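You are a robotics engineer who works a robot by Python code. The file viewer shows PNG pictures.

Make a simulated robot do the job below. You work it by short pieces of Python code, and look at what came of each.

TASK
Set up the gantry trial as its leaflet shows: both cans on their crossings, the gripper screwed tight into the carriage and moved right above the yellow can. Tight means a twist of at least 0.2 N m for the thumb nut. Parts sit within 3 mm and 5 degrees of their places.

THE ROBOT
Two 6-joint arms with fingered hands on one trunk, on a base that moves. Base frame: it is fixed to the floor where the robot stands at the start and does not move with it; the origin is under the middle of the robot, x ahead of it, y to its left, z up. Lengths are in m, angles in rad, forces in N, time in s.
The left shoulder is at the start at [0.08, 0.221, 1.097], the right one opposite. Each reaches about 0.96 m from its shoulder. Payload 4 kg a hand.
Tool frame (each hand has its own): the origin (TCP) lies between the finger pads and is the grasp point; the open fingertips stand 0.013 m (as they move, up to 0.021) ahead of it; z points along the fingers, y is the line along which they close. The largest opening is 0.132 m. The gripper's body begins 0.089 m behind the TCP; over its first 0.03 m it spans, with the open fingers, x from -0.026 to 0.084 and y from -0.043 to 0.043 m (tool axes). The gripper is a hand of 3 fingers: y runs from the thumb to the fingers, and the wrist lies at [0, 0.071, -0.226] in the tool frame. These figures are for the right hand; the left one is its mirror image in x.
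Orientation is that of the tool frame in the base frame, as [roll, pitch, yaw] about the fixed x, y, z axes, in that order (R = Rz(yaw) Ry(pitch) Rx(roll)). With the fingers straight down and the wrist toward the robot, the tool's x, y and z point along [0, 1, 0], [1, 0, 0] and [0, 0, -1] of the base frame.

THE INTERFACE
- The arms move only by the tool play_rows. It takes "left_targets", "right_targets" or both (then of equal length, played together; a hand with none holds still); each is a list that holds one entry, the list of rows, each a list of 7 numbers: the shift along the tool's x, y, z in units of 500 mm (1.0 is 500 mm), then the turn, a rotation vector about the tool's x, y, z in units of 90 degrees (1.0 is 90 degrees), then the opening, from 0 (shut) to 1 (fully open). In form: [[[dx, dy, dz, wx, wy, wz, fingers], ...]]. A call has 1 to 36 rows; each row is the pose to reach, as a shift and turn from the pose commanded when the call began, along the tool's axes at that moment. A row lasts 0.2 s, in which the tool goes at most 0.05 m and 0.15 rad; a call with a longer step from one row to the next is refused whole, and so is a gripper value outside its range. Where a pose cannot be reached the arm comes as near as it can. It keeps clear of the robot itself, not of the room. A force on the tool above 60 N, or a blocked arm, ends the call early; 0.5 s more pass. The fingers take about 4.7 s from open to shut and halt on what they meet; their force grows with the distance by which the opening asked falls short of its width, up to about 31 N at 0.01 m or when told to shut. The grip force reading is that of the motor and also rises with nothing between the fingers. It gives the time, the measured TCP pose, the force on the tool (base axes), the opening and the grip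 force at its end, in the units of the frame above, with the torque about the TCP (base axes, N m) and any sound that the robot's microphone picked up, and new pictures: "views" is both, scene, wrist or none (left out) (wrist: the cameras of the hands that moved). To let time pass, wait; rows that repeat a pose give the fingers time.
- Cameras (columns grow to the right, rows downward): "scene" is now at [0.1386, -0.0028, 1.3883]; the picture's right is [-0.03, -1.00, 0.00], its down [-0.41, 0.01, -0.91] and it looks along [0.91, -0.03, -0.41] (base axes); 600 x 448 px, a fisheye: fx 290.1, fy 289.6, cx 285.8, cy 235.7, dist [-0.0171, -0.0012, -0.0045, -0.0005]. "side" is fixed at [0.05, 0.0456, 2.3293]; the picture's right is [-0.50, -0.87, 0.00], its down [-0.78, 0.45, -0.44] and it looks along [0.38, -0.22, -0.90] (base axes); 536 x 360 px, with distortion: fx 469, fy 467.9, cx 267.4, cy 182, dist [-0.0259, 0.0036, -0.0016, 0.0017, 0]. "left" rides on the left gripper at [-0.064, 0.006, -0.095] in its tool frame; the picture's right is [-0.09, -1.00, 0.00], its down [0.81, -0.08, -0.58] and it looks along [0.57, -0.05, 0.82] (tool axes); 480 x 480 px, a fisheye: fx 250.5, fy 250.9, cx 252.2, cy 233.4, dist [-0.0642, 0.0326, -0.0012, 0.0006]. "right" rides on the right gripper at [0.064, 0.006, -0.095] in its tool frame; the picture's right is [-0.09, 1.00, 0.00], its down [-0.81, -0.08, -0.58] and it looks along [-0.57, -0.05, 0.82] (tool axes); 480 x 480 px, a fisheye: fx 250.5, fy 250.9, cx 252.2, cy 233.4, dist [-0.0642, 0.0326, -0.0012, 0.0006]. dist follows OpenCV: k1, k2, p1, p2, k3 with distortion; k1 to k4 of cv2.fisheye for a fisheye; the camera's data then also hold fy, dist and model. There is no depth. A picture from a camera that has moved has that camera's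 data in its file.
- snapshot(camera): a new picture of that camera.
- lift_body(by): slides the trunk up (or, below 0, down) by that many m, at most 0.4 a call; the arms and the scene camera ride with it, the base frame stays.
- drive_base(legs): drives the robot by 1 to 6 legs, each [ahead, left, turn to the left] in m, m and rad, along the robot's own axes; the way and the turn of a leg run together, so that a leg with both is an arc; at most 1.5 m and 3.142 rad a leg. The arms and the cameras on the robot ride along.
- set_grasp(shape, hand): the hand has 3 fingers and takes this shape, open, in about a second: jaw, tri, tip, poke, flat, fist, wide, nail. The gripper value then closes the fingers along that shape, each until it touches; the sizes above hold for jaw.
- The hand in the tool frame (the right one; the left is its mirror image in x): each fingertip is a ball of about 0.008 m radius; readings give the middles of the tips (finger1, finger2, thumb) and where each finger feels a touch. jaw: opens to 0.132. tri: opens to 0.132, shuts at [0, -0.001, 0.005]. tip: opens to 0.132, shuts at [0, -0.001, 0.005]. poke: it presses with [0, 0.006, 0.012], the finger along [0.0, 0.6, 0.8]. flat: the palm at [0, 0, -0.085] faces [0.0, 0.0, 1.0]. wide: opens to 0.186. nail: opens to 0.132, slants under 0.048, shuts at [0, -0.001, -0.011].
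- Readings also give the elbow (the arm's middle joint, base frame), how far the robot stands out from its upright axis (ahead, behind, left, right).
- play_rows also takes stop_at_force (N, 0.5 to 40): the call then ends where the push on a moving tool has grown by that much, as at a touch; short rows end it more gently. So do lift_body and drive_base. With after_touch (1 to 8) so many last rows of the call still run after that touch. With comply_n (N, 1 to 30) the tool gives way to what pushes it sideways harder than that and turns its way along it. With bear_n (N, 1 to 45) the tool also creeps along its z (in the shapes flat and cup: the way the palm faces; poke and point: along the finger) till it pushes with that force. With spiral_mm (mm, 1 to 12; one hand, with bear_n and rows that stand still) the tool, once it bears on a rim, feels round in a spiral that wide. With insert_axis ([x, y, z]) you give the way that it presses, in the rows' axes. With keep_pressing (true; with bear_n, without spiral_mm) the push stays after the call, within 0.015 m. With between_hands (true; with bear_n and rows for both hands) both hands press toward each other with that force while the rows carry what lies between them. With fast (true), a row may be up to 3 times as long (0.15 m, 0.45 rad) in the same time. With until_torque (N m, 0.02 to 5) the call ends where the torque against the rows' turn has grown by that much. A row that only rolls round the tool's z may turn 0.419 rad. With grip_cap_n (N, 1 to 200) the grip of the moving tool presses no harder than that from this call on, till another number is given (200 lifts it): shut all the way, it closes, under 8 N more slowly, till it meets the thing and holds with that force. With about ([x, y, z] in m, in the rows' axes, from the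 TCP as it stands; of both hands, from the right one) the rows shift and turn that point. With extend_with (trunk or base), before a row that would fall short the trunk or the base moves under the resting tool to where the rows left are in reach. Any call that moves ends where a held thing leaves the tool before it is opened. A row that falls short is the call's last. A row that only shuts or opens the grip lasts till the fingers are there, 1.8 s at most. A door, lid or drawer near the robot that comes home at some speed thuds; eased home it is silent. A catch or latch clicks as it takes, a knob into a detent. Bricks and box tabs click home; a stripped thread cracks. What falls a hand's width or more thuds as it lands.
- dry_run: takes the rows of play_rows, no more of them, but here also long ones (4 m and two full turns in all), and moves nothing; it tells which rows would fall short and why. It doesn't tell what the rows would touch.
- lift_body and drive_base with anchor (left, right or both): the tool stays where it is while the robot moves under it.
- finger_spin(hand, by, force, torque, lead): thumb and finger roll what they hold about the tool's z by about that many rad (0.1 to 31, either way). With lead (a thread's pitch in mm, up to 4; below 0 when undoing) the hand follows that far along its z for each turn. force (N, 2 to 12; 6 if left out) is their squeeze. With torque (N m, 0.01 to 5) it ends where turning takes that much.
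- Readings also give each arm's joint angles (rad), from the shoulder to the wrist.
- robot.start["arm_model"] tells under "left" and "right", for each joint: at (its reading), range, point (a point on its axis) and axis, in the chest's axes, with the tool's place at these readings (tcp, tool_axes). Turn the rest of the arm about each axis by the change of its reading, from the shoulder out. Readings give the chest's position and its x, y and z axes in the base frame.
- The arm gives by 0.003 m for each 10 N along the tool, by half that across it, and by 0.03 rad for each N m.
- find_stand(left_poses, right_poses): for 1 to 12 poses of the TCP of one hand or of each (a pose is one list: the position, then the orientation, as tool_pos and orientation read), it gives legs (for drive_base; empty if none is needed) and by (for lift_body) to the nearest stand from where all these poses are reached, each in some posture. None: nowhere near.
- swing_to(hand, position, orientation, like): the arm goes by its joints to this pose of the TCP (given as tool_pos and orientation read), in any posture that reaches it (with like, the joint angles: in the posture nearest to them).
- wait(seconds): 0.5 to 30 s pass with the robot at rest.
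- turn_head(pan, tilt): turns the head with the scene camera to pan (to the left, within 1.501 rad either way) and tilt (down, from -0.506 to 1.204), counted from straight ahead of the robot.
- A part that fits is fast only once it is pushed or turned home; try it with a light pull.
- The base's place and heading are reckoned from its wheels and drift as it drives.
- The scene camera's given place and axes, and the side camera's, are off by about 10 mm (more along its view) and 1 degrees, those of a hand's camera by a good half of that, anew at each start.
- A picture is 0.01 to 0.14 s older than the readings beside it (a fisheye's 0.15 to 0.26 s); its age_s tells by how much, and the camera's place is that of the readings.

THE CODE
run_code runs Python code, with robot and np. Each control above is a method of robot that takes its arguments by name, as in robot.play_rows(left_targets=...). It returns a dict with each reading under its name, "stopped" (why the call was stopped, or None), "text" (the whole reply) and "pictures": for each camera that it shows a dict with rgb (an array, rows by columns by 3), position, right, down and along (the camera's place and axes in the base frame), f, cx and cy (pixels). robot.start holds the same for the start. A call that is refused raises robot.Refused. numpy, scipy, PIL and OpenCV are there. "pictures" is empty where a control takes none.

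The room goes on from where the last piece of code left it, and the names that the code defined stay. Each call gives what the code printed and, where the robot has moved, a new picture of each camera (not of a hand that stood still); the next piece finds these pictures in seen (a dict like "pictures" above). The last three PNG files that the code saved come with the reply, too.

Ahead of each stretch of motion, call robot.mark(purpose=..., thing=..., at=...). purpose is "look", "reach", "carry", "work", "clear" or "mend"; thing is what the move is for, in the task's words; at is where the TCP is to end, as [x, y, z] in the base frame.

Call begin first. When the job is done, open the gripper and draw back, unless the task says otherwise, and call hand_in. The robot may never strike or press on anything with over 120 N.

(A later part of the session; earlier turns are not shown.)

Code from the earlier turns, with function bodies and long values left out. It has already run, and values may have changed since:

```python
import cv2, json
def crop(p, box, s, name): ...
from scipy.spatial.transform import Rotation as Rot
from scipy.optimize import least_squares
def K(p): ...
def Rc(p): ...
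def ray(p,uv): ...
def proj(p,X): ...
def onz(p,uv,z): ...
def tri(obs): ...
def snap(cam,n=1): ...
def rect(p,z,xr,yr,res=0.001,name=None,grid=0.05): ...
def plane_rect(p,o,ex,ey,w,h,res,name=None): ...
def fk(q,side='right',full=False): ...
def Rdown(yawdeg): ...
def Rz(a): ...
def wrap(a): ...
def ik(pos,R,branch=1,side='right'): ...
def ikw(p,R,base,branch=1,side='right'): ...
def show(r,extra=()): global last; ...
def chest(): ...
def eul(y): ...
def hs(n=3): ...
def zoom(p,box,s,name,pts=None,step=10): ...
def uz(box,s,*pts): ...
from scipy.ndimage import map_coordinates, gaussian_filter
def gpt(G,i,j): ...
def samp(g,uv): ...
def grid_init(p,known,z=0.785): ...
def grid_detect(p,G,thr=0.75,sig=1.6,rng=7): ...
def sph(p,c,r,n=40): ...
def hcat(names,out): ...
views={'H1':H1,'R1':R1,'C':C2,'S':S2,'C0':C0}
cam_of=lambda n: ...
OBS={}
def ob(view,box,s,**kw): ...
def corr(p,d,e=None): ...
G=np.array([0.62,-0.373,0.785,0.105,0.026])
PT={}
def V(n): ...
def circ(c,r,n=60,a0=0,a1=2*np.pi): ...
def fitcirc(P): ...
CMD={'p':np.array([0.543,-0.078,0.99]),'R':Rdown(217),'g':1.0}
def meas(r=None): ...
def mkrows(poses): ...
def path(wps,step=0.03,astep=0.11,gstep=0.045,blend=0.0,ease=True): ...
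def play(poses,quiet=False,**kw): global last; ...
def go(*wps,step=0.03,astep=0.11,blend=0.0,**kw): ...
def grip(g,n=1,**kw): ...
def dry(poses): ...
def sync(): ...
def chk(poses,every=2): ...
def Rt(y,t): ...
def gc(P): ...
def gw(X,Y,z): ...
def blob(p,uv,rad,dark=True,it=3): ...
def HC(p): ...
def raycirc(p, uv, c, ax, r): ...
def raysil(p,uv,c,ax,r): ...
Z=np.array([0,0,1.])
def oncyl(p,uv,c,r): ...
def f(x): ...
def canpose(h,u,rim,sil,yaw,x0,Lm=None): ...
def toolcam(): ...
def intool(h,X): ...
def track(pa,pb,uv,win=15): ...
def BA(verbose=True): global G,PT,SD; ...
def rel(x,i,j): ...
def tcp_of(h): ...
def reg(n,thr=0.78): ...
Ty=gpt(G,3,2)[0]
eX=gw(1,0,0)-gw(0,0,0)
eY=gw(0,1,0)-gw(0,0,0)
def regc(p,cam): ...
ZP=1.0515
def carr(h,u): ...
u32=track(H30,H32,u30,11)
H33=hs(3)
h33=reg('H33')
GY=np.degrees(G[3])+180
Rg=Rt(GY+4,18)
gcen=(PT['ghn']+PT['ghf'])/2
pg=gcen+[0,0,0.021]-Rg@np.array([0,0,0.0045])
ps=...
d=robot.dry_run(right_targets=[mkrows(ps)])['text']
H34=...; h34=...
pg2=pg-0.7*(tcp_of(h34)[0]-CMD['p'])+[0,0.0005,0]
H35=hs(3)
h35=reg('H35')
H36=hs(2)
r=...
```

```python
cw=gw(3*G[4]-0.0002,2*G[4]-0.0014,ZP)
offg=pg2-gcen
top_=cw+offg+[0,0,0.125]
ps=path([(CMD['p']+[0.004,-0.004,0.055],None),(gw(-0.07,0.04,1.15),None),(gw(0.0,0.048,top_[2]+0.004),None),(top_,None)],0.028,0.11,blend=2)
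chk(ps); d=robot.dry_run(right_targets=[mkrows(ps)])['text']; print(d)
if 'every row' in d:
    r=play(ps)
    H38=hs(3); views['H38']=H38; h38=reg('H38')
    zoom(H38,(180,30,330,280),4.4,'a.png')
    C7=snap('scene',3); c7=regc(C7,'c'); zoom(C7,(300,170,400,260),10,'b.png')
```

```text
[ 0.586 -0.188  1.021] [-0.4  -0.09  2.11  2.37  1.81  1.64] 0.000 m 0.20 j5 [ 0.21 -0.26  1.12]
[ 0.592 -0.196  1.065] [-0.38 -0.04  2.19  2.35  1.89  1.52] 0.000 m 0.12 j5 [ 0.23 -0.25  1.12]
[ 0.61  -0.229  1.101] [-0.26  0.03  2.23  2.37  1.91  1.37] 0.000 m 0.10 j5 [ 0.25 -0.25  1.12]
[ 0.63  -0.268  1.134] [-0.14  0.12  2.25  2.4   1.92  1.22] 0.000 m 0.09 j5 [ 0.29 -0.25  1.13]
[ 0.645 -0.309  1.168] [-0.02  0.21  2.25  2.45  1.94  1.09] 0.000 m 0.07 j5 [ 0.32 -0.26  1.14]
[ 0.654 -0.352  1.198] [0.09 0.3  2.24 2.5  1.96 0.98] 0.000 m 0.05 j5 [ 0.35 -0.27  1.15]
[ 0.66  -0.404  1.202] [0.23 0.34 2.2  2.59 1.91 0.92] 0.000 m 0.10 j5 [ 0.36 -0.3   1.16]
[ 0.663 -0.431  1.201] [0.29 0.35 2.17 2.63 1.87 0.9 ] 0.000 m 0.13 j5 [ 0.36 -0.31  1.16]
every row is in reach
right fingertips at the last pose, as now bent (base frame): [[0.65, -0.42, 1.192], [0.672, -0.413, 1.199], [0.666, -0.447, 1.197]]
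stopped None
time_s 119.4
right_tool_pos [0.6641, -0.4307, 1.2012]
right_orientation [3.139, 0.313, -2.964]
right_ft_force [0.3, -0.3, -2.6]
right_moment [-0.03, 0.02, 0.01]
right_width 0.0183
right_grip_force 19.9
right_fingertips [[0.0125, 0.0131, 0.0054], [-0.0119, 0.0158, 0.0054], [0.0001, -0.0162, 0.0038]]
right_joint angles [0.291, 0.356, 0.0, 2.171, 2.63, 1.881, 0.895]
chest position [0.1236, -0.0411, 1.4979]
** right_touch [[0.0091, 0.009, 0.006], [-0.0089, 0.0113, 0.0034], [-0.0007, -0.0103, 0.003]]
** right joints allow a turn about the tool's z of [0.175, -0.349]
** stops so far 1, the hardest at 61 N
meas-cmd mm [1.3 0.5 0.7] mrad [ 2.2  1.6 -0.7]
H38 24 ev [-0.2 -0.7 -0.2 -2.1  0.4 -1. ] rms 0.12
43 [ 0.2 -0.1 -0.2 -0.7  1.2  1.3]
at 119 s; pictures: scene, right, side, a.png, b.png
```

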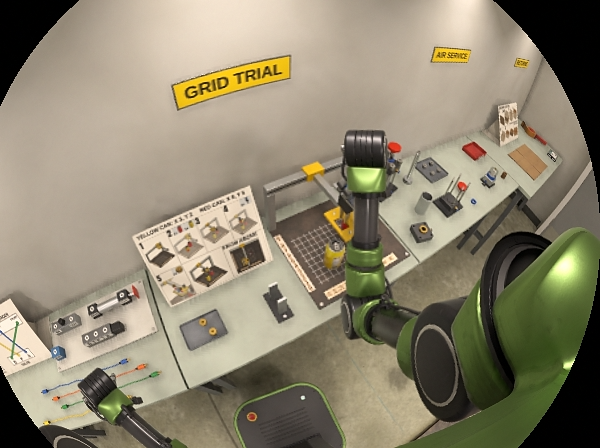

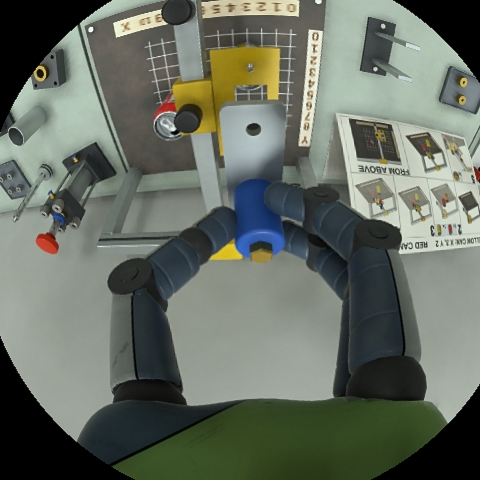

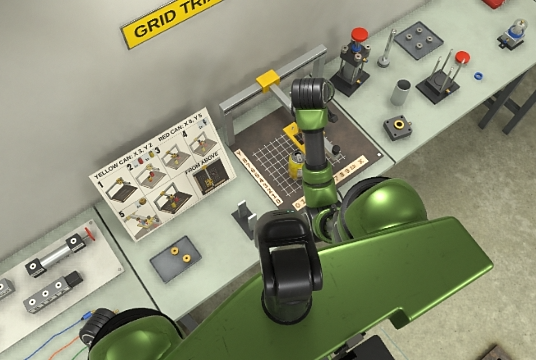

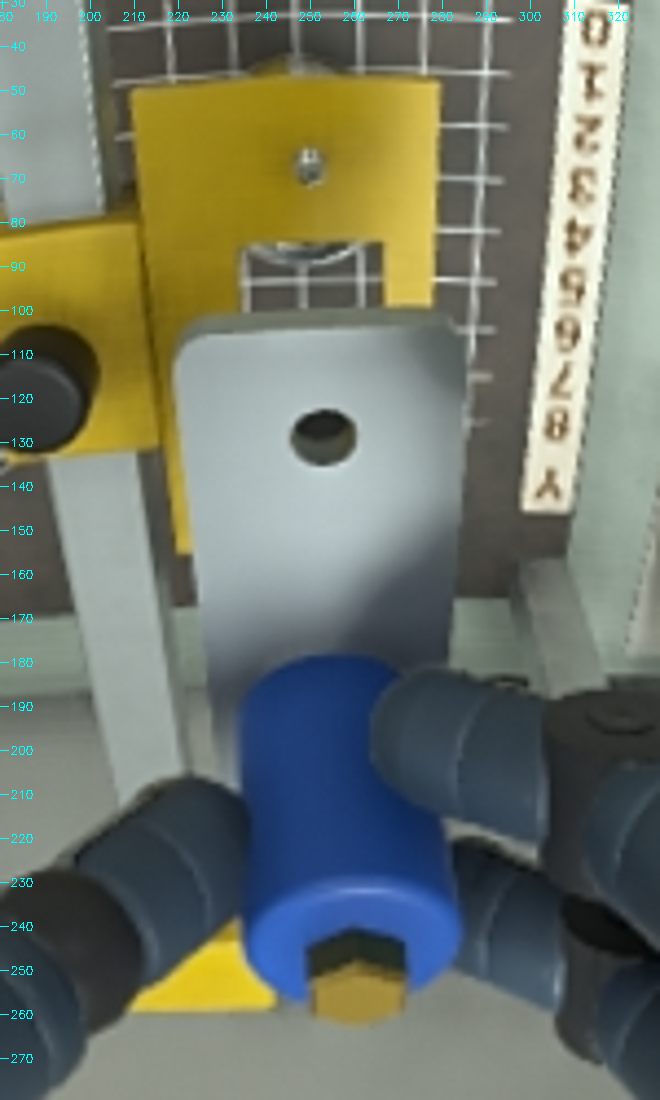

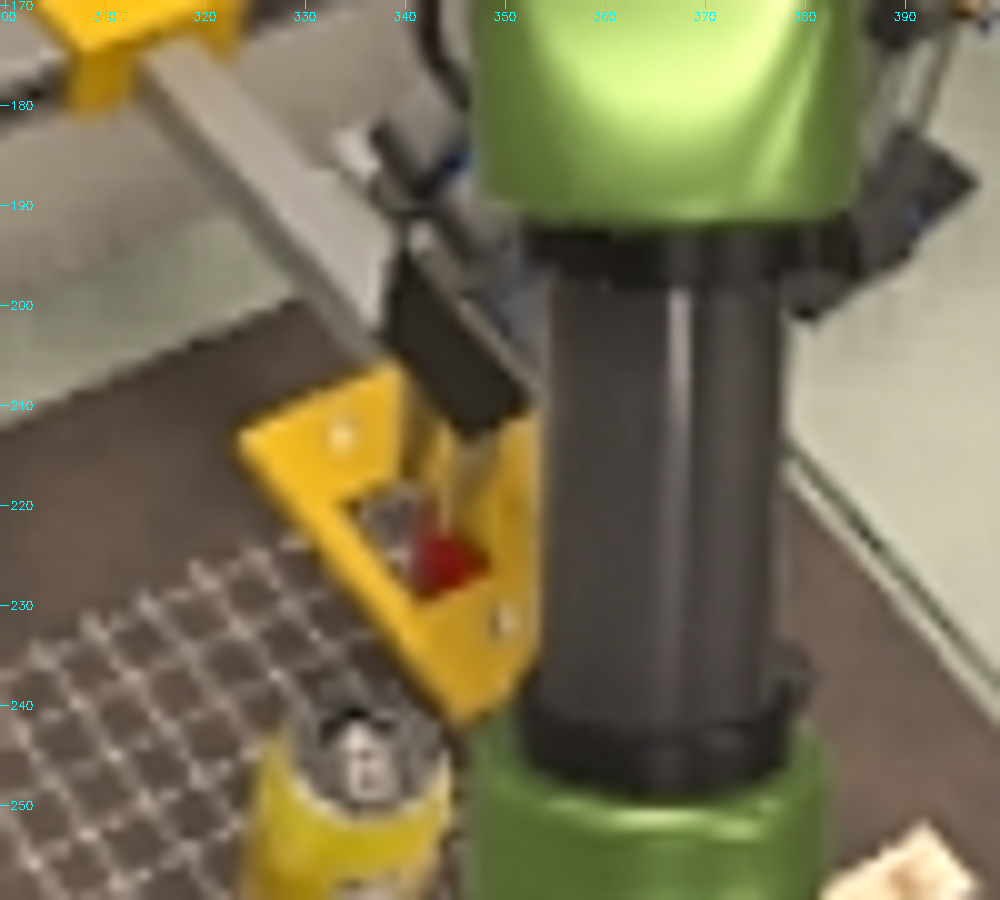

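```python
def seg(a,b,n):
    a=np.array(a,float);b=np.array(b,float); t=np.linspace(0,1,n)[:,None]; return np.c_[a+(b-a)*t,np.tile((b-a)/np.linalg.norm(b-a),(n,1))]
def arc(c,r,a0,a1,n):
    t=np.radians(np.linspace(a0,a1,n)); return np.c_[c[0]+r*np.cos(t),c[1]+r*np.sin(t),np.full(n,c[2]),-np.sin(t),np.cos(t),np.zeros(n)]
def RG(): return np.c_[eX,eY,Z]
def edges(h,Xw,Tw,rng=3,minm=5):
    u=proj(h,Xw); t=proj(h,Xw+Tw*1e-4)-u; t/=np.linalg.norm(t,axis=1)[:,None]; n=np.c_[-t[:,1],t[:,0]]
    s=np.arange(-rng-1,rng+1.01,0.125); im=h['rgb'].astype(float); prof=0
    for k in (-1,0,1):
        P=u[:,None,:]+n[:,None,:]*s[None,:,None]+k*t[:,None,:]
        prof=prof+np.stack([map_coordinates(im[...,c],[P[...,1],P[...,0]],order=1,mode='nearest') for c in range(3)],-1)/3
    g=np.linalg.norm(prof[:,16:]-prof[:,:-16],axis=2)/2; ss=s[8:-8]; g=gaussian_filter(g,(0,2)); i=(g*np.exp(-ss**2/2/(1.5*rng)**2)).argmax(1)
    i=np.array([max(0,k-4)+gg[max(0,k-4):k+5].argmax() for gg,k in zip(g,i)])
    ok=(g[np.arange(len(i)),i]>minm)&(i>0)&(i<len(ss)-1)
    return u+n*ss[i][:,None],n,ok
def fitmodel(h,model,x0,sig,rngs=(3,2,1.5),name=None,box=None,s_=5):
    # x = [pos(3) world, rotvec(3) in grid axes, shape params...]; sig = prior sd
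    x=np.array(x0,float); x0=x.copy(); sig=np.array(sig)
    def W(x):
        M=model(x[6:]); R=RG()@cv2.Rodrigues(x[3:6])[0]; return x[:3]+M[:,:3]@R.T,M[:,3:]@R.T
    for rg in rngs:
        e,n,ok=edges(h,*W(x),rg)
        s=least_squares(lambda y:np.r_[((proj(h,W(y)[0])-e)*n).sum(1)[ok]/0.4,(y-x0)/sig],x,loss='soft_l1',x_scale=0.001); x=s.x
    sd=np.sqrt(np.diag(np.linalg.inv(s.jac.T@s.jac)))
    if name: zoom(h,box,s_,name,proj(h,W(x)[0][ok]))
    print('n',ok.sum(),'rms %.2f'%(0.4*np.sqrt(np.mean(s.fun[:ok.sum()]**2))),'sd',np.round(sd*1000,1)); return x
def gmodel(q):
    w,l,rh,rc,hy=q
    return np.vstack([seg((w,-0.048,0),(w,-0.005,0),14),seg((-w,-0.048,0),(-w,-0.012,0),12),seg((-0.009,-l,0),(0.009,-l,0),8),arc((0,-hy,0),rh,0,340,18),arc((0,0,0),rc,240,335,9),arc((0,0,0.0335),rc,-15,45,6),arc((0,0,0.0335),rc,135,195,6)])
x35=fitmodel(h35,gmodel,np.r_[gcen,0,0,0,0.015,0.054,0.0035,0.012,0.042],[.002,.002,1e-5,1e-5,1e-5,.02,.001,.001,.001,.001,1e-5],name='a.png',box=(180,70,340,280)); print(x35,gc(x35[:3]))
def cmodel(q):
    wx,wy,l,xl,xr,sh=q
    return np.vstack([seg((-xl+.003,-l,0),(xr-.003,-l,0),14),seg((-xl,-l+.003,0),(-xl,-0.012,0),12),seg((xr,-l+.003,0),(xr,-0.034,0),7),seg((-wx+.002,-wy,0),(wx-.002,-wy,0),8),seg((wx,-wy+.002,0),(wx,-0.012,0),4),seg((-wx,-wy+.002,0),(-wx,-0.012,0),4)])
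xg=fitmodel(h38,gmodel,np.r_[cw+[0.001,0.001,0.125],x35[3:]],[.003]*3+[.02,.02,.05]+[1e-5]*5,name='b.png',box=(180,70,340,280)); print(xg,rel(xg[:3],3,2))
xc=fitmodel(h38,cmodel,np.r_[cw,0,0,0,0.0155,0.0225,0.06,0.0257,0.035,0],[.003,.003,1e-5,1e-5,1e-5,.01]+[.0005]*5+[1e-5],name='c.png',box=(190,30,310,120),s_=8); print(xc,rel(xc[:3],3,2))
X,e_=tri([(h38,uz((180,30),4.4,(310,171))[0]),(V('H33'),uz((200,30),5,(677,306))[0]),(V('H32'),u32[5])]); print('stud top',rel(X,3,2),X,e_)
```

```text
n 69 rms 0.27 sd [0.1 0.1 0.  0.  0.  2.1 0.  0.1 0.1 0.1 0. ]
[ 0.5881 -0.186   0.9275  0.     -0.     -0.0007  0.015   0.0552  0.0035  0.0121  0.042 ] [[-0.1754 -0.0003  0.9275]]
n 73 rms 0.34 sd [0.2 0.1 0.2 6.4 4.5 2.9 0.  0.  0.  0.  0. ]
[ 0.6652 -0.431   1.1785  0.0093 -0.0373  0.0035  0.015   0.0552  0.0035  0.0121  0.042 ] [  0.3  -1.2 369.5]
n 48 rms 0.31 sd [0.6 0.2 0.  0.  0.  4.8 0.1 0.6 0.6 0.2 0.2 0. ]
[ 0.6645 -0.4303  1.0515 -0.      0.     -0.0024  0.0153  0.022   0.0605  0.026   0.0351  0.    ] [ -0.5  -1.8 242.6]
stud top [ -0.3 -43.3 255.1] [ 0.6232 -0.4349  1.064 ] [array([-0.2,  0.4]), array([ 0.1, -0.5]), array([ 0.1, -0.2])]
at 119 s; pictures: a.png, b.png, c.png
```

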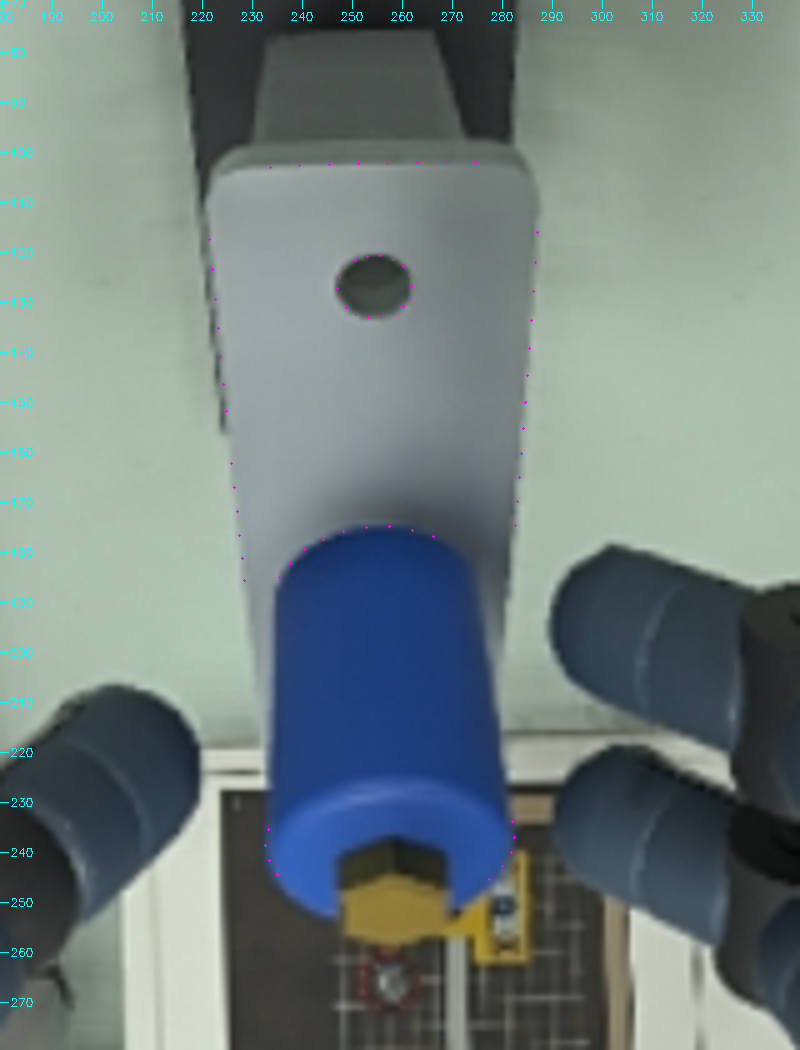

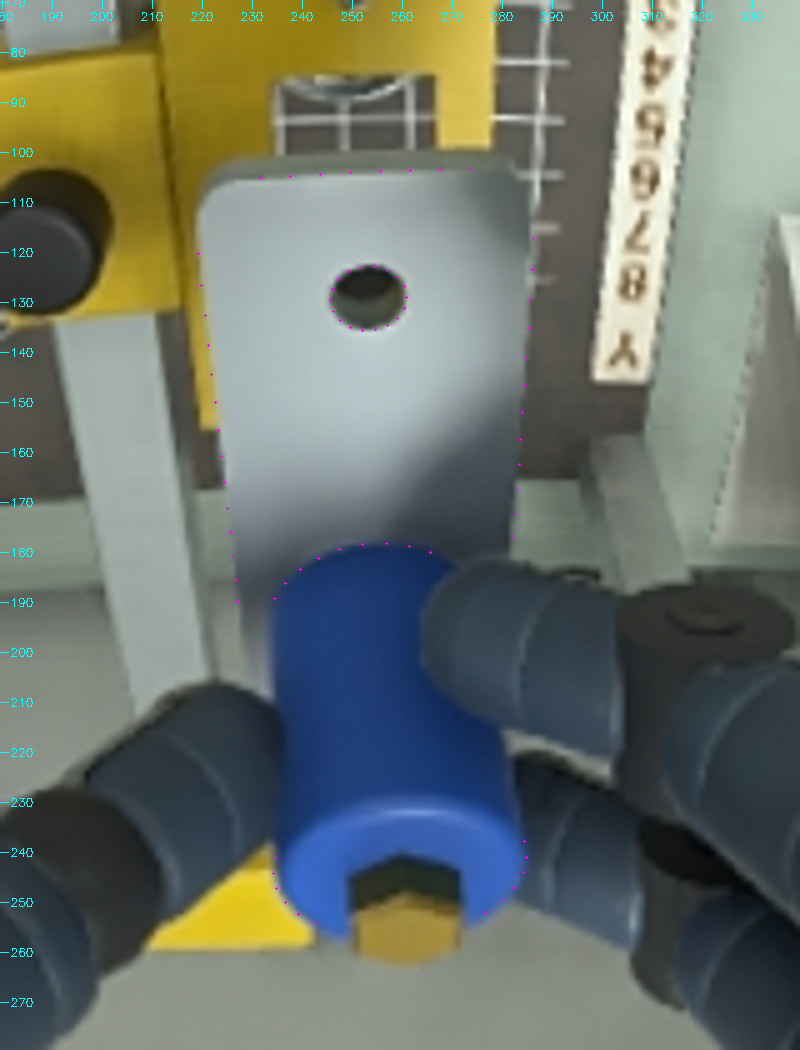

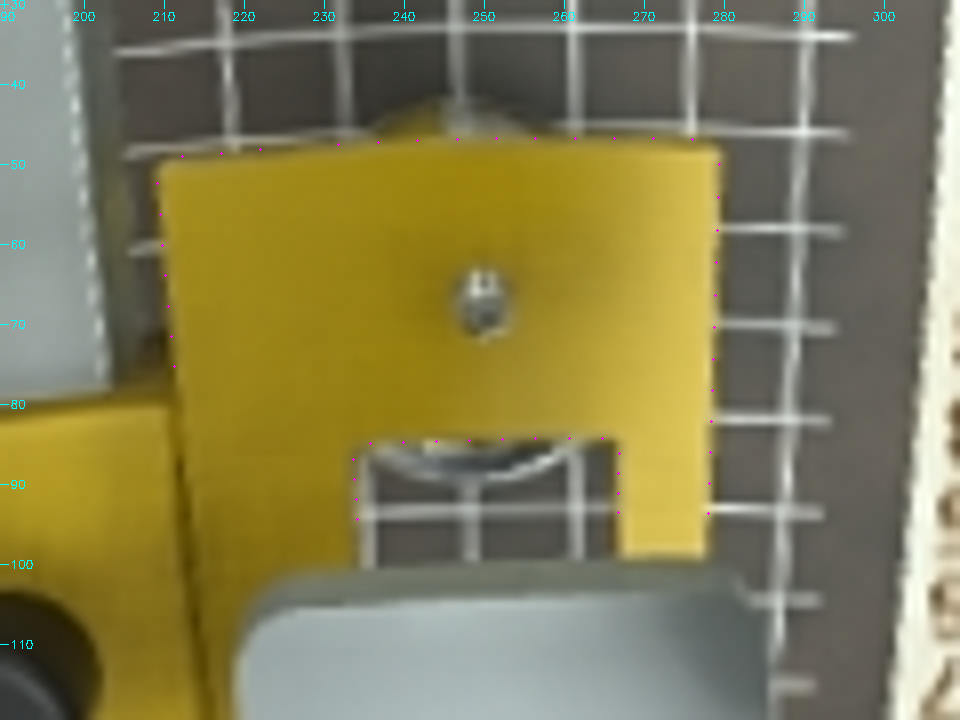

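```python
cw=gw(3*G[4]-0.0003,2*G[4]-0.0013,ZP)
dR=Rot.from_rotvec(-RG()@xg[3:6]).as_matrix()
pT=cw-dR@(xg[:3]-CMD['p']); RT=dR@CMD['R']; print(pT)
r=go((pT+[0,0,0.115],RT),(pT+[0,0,0.057],RT),step=0.008,astep=0.02,stop_at_force=3)
H39=hs(3); views['H39']=H39; h39=reg('H39')
CQ=np.r_[0.0153,0.0225,0.061,0.0262,0.0349,0]
def both(h,dz,cm=cmodel,pic=True):
    xg=fitmodel(h,gmodel,np.r_[cw+[0,0,dz],x35[3:]],[.003]*3+[.03,.03,.05]+[1e-5]*5,name='a.png' if pic else None,box=(180,50,340,280),s_=4.5)
    xc=fitmodel(h,cm,np.r_[cw,0,0,0,CQ],[.003,.003,.001,1e-5,1e-5,.01]+[1e-5]*6,name='b.png' if pic else None,box=(180,50,340,200),s_=6)
    print('gripper',rel(xg[:3],3,2),np.round(xg[3:6]*1000),'carriage',rel(xc[:3],3,2),np.round(xc[5]*1000)); return xg,xc
def cmodel2(q):
    wx,wy,l,xl,xr,sh=q
    return np.vstack([seg((-xl+.003,-0.0602,-0.006),(xr-.003,-0.0602,-0.006),14),seg((-xl,-l+.003,0),(-xl,-0.005,0),14),seg((xr,-l+.003,0),(xr,-0.034,0),7)])
xg,xc=both(h39,0.057,cmodel2)
zoom(H39,(225,65,280,120),16,'c.png',proj(h39,circ(cw-0.042*eY+[0,0,0.0125],0.0025,20)),5)
```

```text
[ 0.6629 -0.4314  1.0736]
stopped None
time_s 122.9
right_tool_pos [0.6621, -0.432, 1.1303]
right_orientation [3.108, 0.309, -2.973]
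right_ft_force [0.1, 0.3, -2.5]
right_moment [0.03, 0.01, -0.02]
right_width 0.0179
right_grip_force 20.2
right_fingertips [[0.0118, 0.0134, 0.0041], [-0.0125, 0.0154, 0.0051], [-0.0005, -0.0163, 0.0028]]
right_joint angles [0.305, 0.232, 0.0, 2.094, 2.681, 1.728, 0.991]
chest position [0.1235, -0.0411, 1.4979]
** right_touch [[0.0081, 0.0086, 0.0069], [-0.0089, 0.0112, 0.0035], [-0.0013, -0.0105, 0.0037]]
** right joints allow a turn about the tool's z of [0.349, -0.349]
** stops so far 1, the hardest at 61 N
meas-cmd mm [-0.8 -0.6 -0.3] mrad [-5.5 -2.7  3.3]
H39 17 ev [-0.2  0.8  0.3  2.   0.8 -0.5] rms 0.11
n 65 rms 0.27 sd [0.2 0.1 0.2 7.1 4.8 3.1 0.  0.  0.  0.  0. ]
n 34 rms 0.23 sd [0.1 0.2 0.4 0.  0.  3.5 0.  0.  0.  0.  0.  0. ]
gripper [ -2.1  -2.1 301. ] [-5. 21. 10.] carriage [ -0.7  -2.3 245.5] 3.0
at 123 s; pictures: scene, right, side, a.png, b.png, c.png
```

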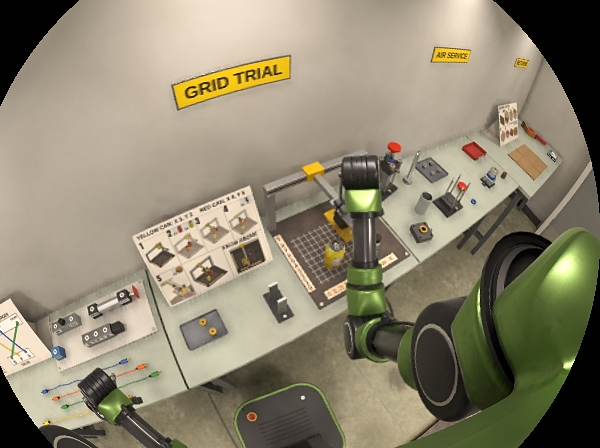

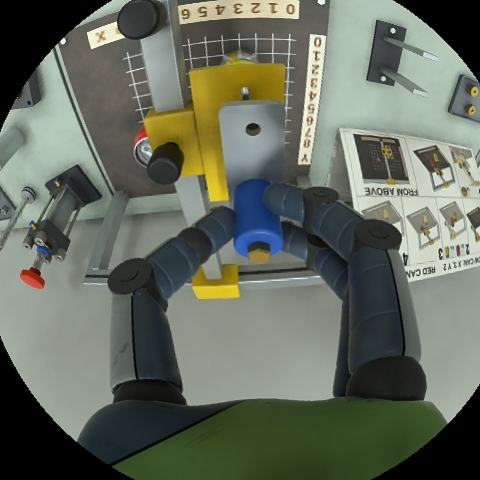

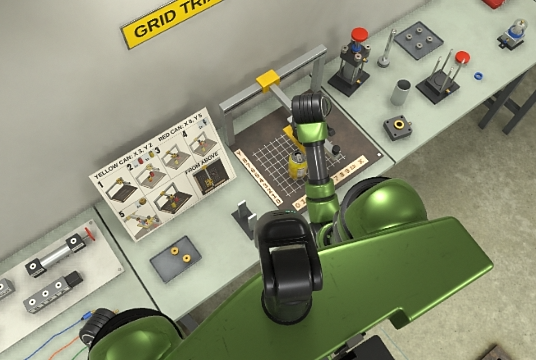

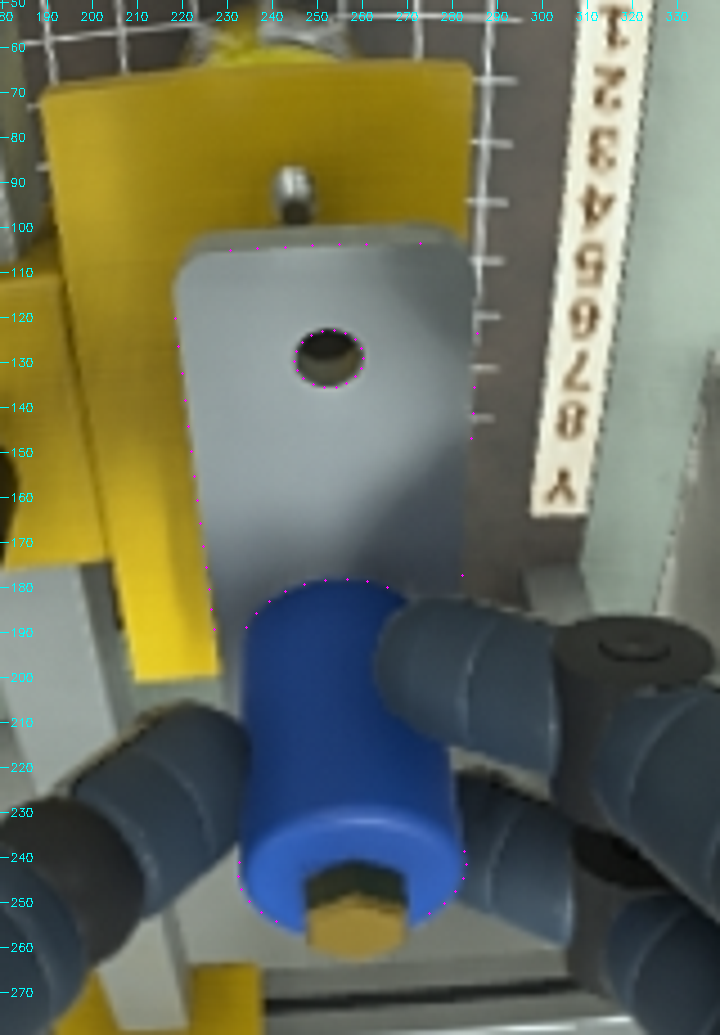

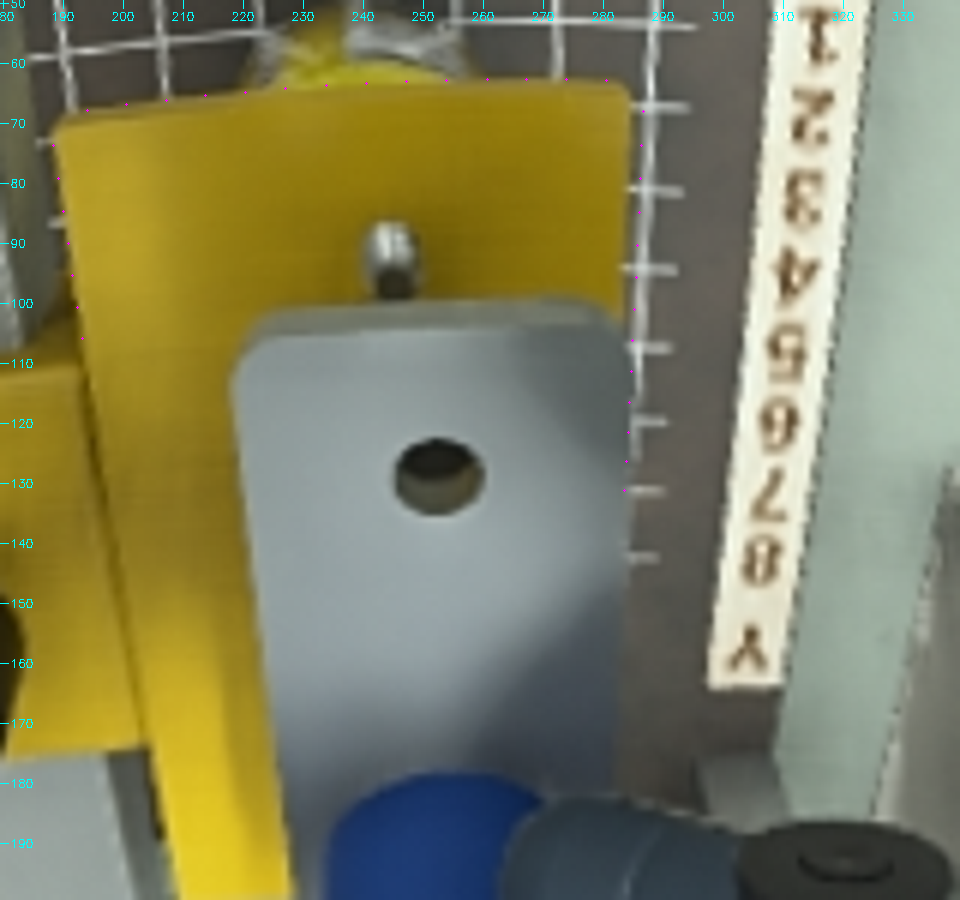

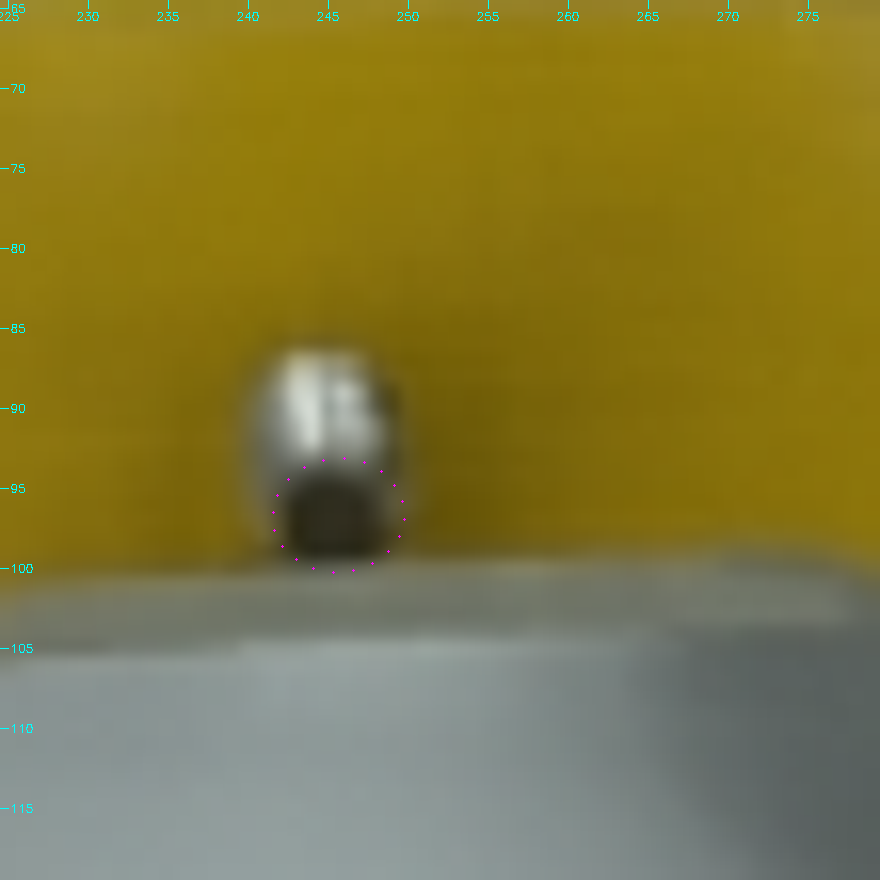

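```python
cw=gw(3*G[4],2*G[4]-0.0012,ZP)
dR=Rot.from_rotvec(-0.8*RG()@xg[3:6]).as_matrix()
pT=cw-dR@(xg[:3]-CMD['p']); RT=dR@CMD['R']; print(pT)
r=go((pT+[0,0,0.056],RT),(pT+[0,0,0.0545],RT),step=0.0012,astep=0.01,quiet=True)
H40=hs(3); views['H40']=H40; h40=reg('H40')
def gfit(h,dz,name='a.png'):
    xg=fitmodel(h,gmodel,np.r_[cw+[0,0,dz],x35[3:]],[.003]*3+[.03,.03,.05]+[1e-5]*5,name=name,box=(180,50,340,280),s_=4.5)
    print('gripper',rel(xg[:3],3,2)-rel(cw,3,2),np.round(xg[3:6]*1000)); return xg
xg=gfit(h40,0.0545)
bb=xg[:3]+RG()@cv2.Rodrigues(xg[3:6])[0]@np.array([0,0,-0.051]); print('box bottom',rel(bb,3,2)-rel(cw,3,2))
zoom(H40,(225,65,280,120),16,'c.png',proj(h40,circ(cw-0.042*eY+[0,0,0.0125],0.0025,20)),5)
```

```text
[ 0.6639 -0.4331  1.0722]
H40 17 ev [ 0.4  0.5  0.8 -0.2  0.2  1.8] rms 0.12
n 72 rms 0.27 sd [0.2 0.1 0.2 6.4 4.2 2.8 0.  0.  0.  0.  0. ]
gripper [ 0.6  0.6 52.5] [13.  4. -2.]
box bottom [0.4 1.3 1.5]
at 124 s; pictures: scene, right, side, a.png, c.png
```

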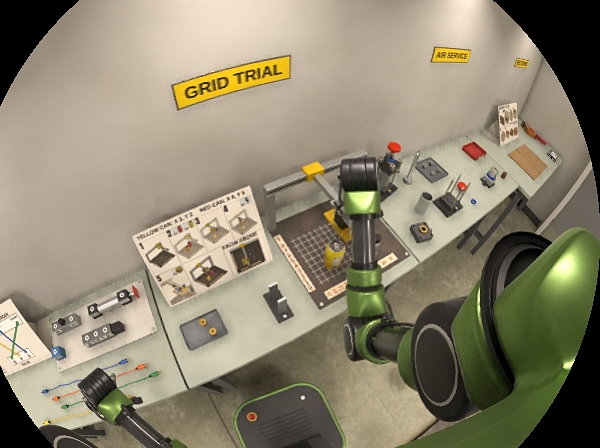

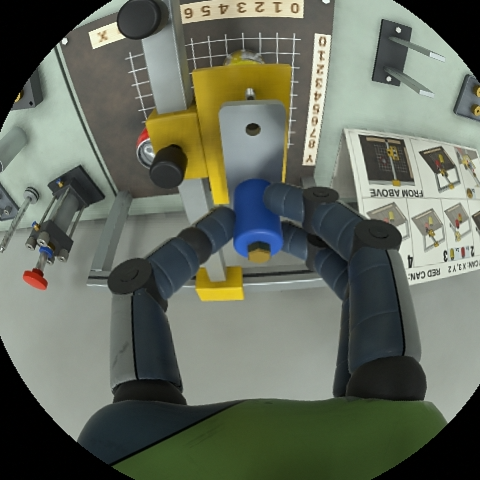

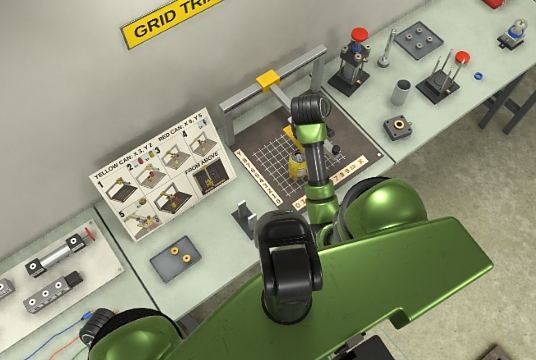

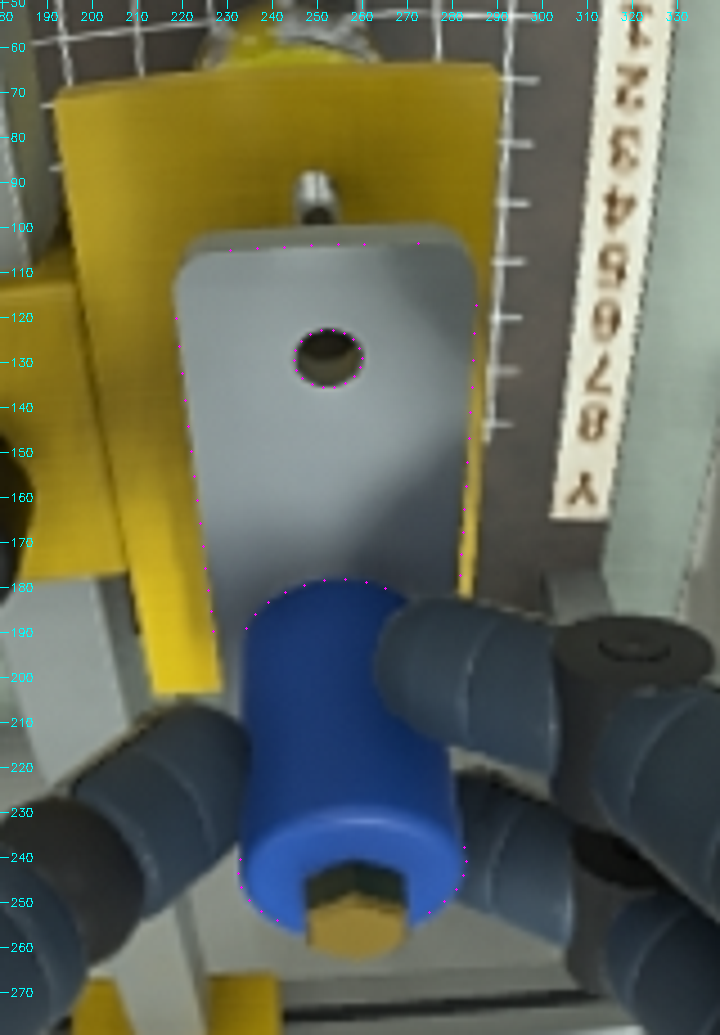

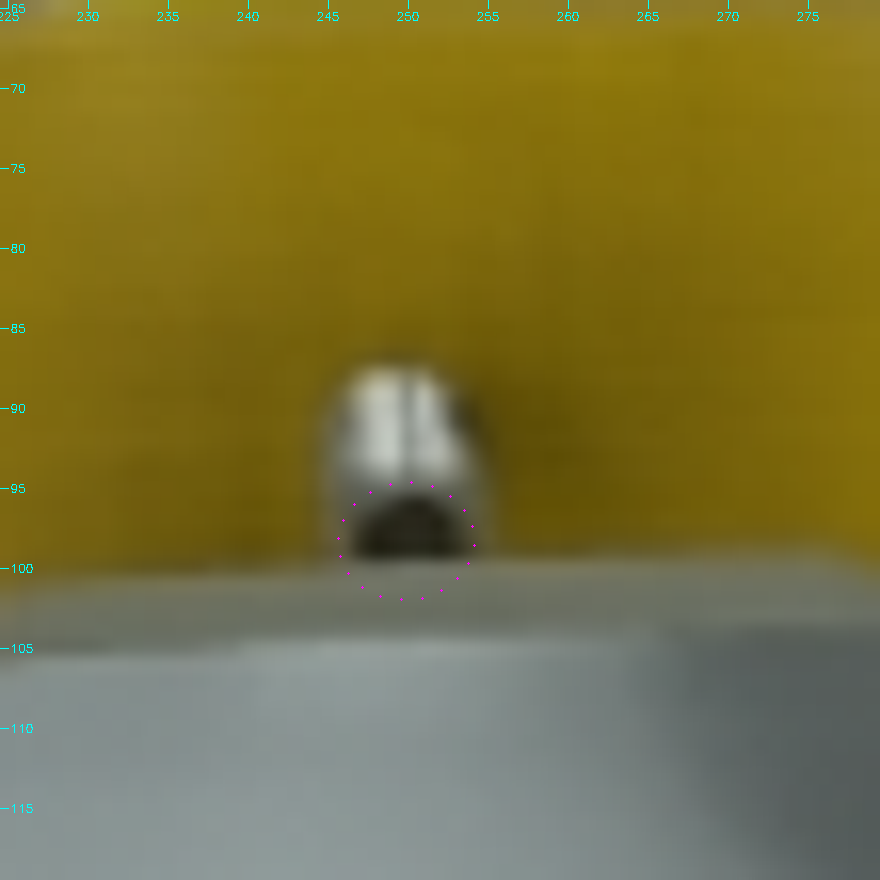

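```python
p=CMD['p']-0.0004*eX-0.0007*eY
r=go((p+[0,0,-0.0005],None),(p+[0,0,-0.032],None),step=0.003,stop_at_force=3)
H41=hs(3); views['H41']=H41; h41=reg('H41')
xg=gfit(h41,last['right_tool_pos'][2]-0.0225-ZP)
zoom(H41,(185,70,315,160),8,'c.png',np.vstack([proj(h41,circ(cw-0.042*eY+[0,0,0.0125],0.0025,20)),proj(h41,cw+cmodel2(CQ)[:,:3]@RG().T)]),10)
```

```text
stopped None
time_s 127.5
right_tool_pos [0.6629, -0.4311, 1.0942]
right_orientation [3.121, 0.308, -2.98]
right_ft_force [0.0, -0.2, -1.9]
right_moment [-0.02, -0.01, 0.02]
right_width 0.0179
right_grip_force 20.3
right_fingertips [[0.0118, 0.0134, 0.0041], [-0.0125, 0.0154, 0.0051], [-0.0005, -0.0163, 0.0028]]
right_joint angles [0.3, 0.173, 0.0, 2.047, 2.669, 1.628, 1.047]
chest position [0.1234, -0.0411, 1.4979]
** right_touch [[0.0073, 0.0092, 0.0069], [-0.0084, 0.011, 0.0039], [-0.0013, -0.011, 0.0035]]
** right joints allow a turn about the tool's z of [0.524, -0.349]
** stops so far 1, the hardest at 61 N
meas-cmd mm [-0.2  1.6 -0.5] mrad [-1.5  1.9  0.2]
H41 15 ev [ 0.3 -0.7 -0.1 -1.4 -0.7  0.5] rms 0.12
n 72 rms 0.29 sd [0.2 0.1 0.2 6.3 4.2 2.7 0.  0.  0.  0.  0. ]
gripper [ 0.1 -0.8 20.3] [ 8.  6. -2.]
at 128 s; pictures: scene, right, side, a.png, c.png
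```

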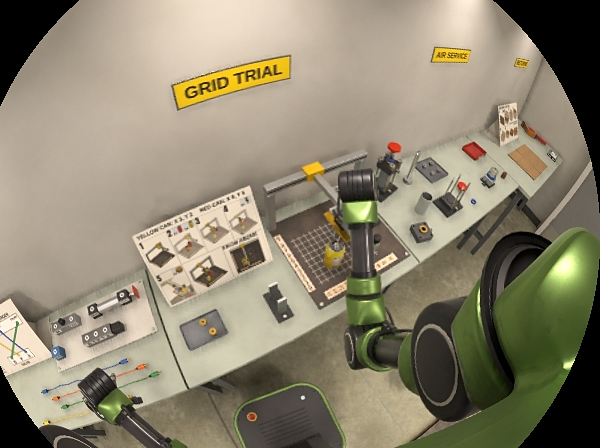

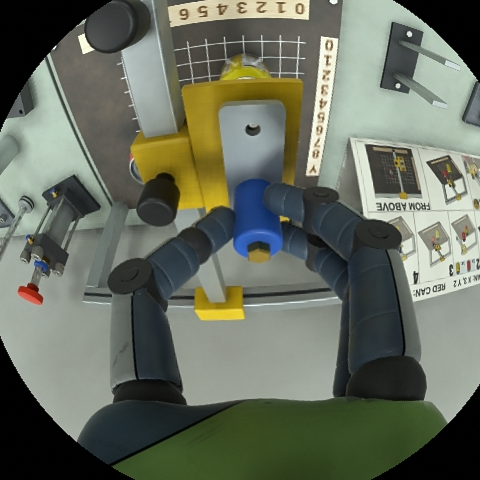

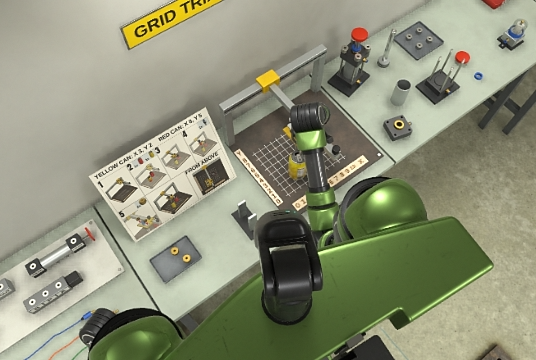

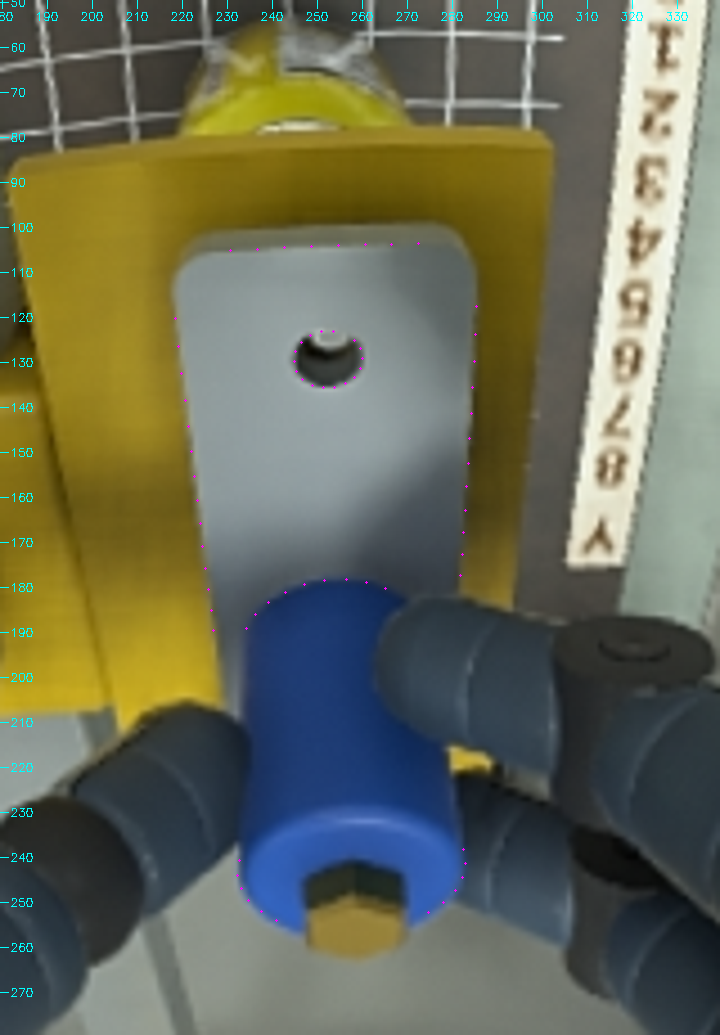

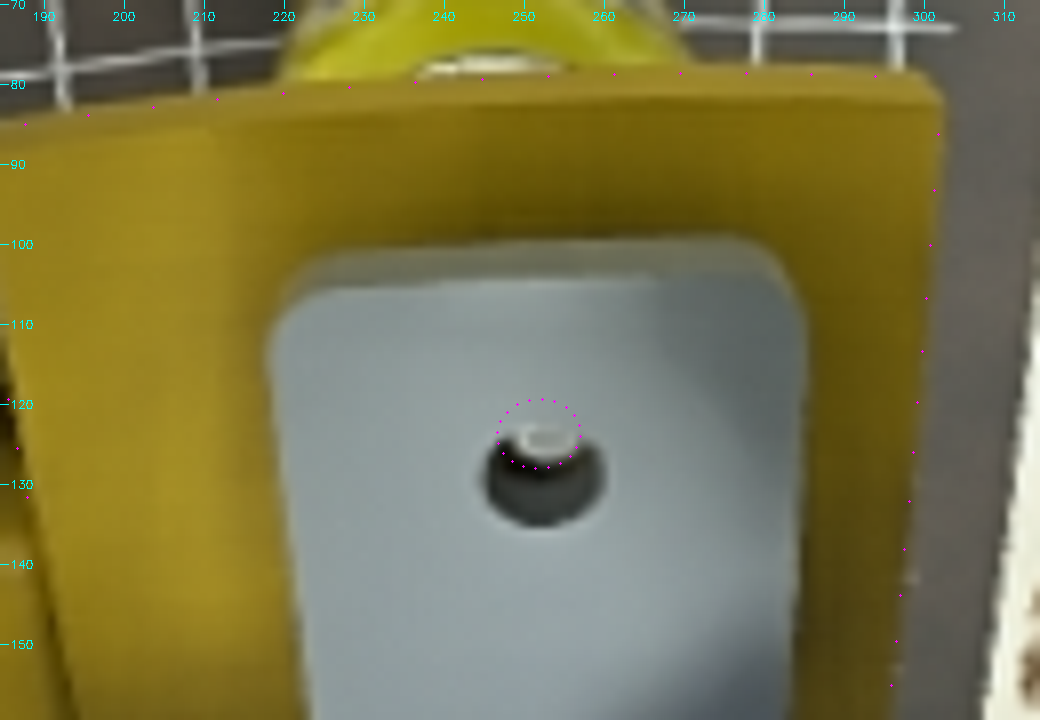

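```python
p=CMD['p']+0.0003*eY-0.0001*eX
r=go((p+[0,0,-0.001],None),(p+[0,0,-0.019],None),step=0.002,stop_at_force=6)
H42=hs(3); views['H42']=H42; h42=reg('H42')
xg=gfit(h42,last['right_tool_pos'][2]-0.0225-ZP)
```

```text
stopped stopped in row 12 (right hand): the force on the tool changed by as much as was asked; the commanded pose now lies on the row's line, as far along as the tool got
time_s 130.4
right_tool_pos [0.6642, -0.4324, 1.0795]
right_orientation [3.121, 0.308, -2.98]
right_ft_force [-0.6, -0.2, -0.1]
right_moment [-0.02, 0.03, 0.0]
right_width 0.0181
right_grip_force 20.3
right_fingertips [[0.0118, 0.0117, 0.004], [-0.0118, 0.015, 0.0039], [-0.0005, -0.0163, 0.0028]]
right_joint angles [0.298, 0.157, 0.0, 2.023, 2.667, 1.593, 1.066]
chest position [0.1246, -0.0414, 1.4983]
** right_touch [[0.0062, 0.0093, 0.0085], [-0.009, 0.0098, 0.0041], [-0.0005, -0.0112, 0.0037]]
** right joints allow a turn about the tool's z of [0.524, -0.349]
** stops so far 1, the hardest at 61 N
** stopped in row 12 (right hand) the force on the tool changed by as much as was asked; the commanded pose now lies on the row's line, as far along as the tool got
meas-cmd mm [0. 0. 0.] mrad [-1.5  1.9  0.2]
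H42 18 ev [ 0.4 -0.7  0.7 -0.1 -0.8 -2.3] rms 0.13
n 68 rms 0.30 sd [0.2 0.1 0.2 6.3 4.3 2.8 0.  0.  0.  0.  0. ]
gripper [-0.3 -0.4  6.7] [-8. -1. -4.]
at 130 s; pictures: scene, right, side, a.png
```

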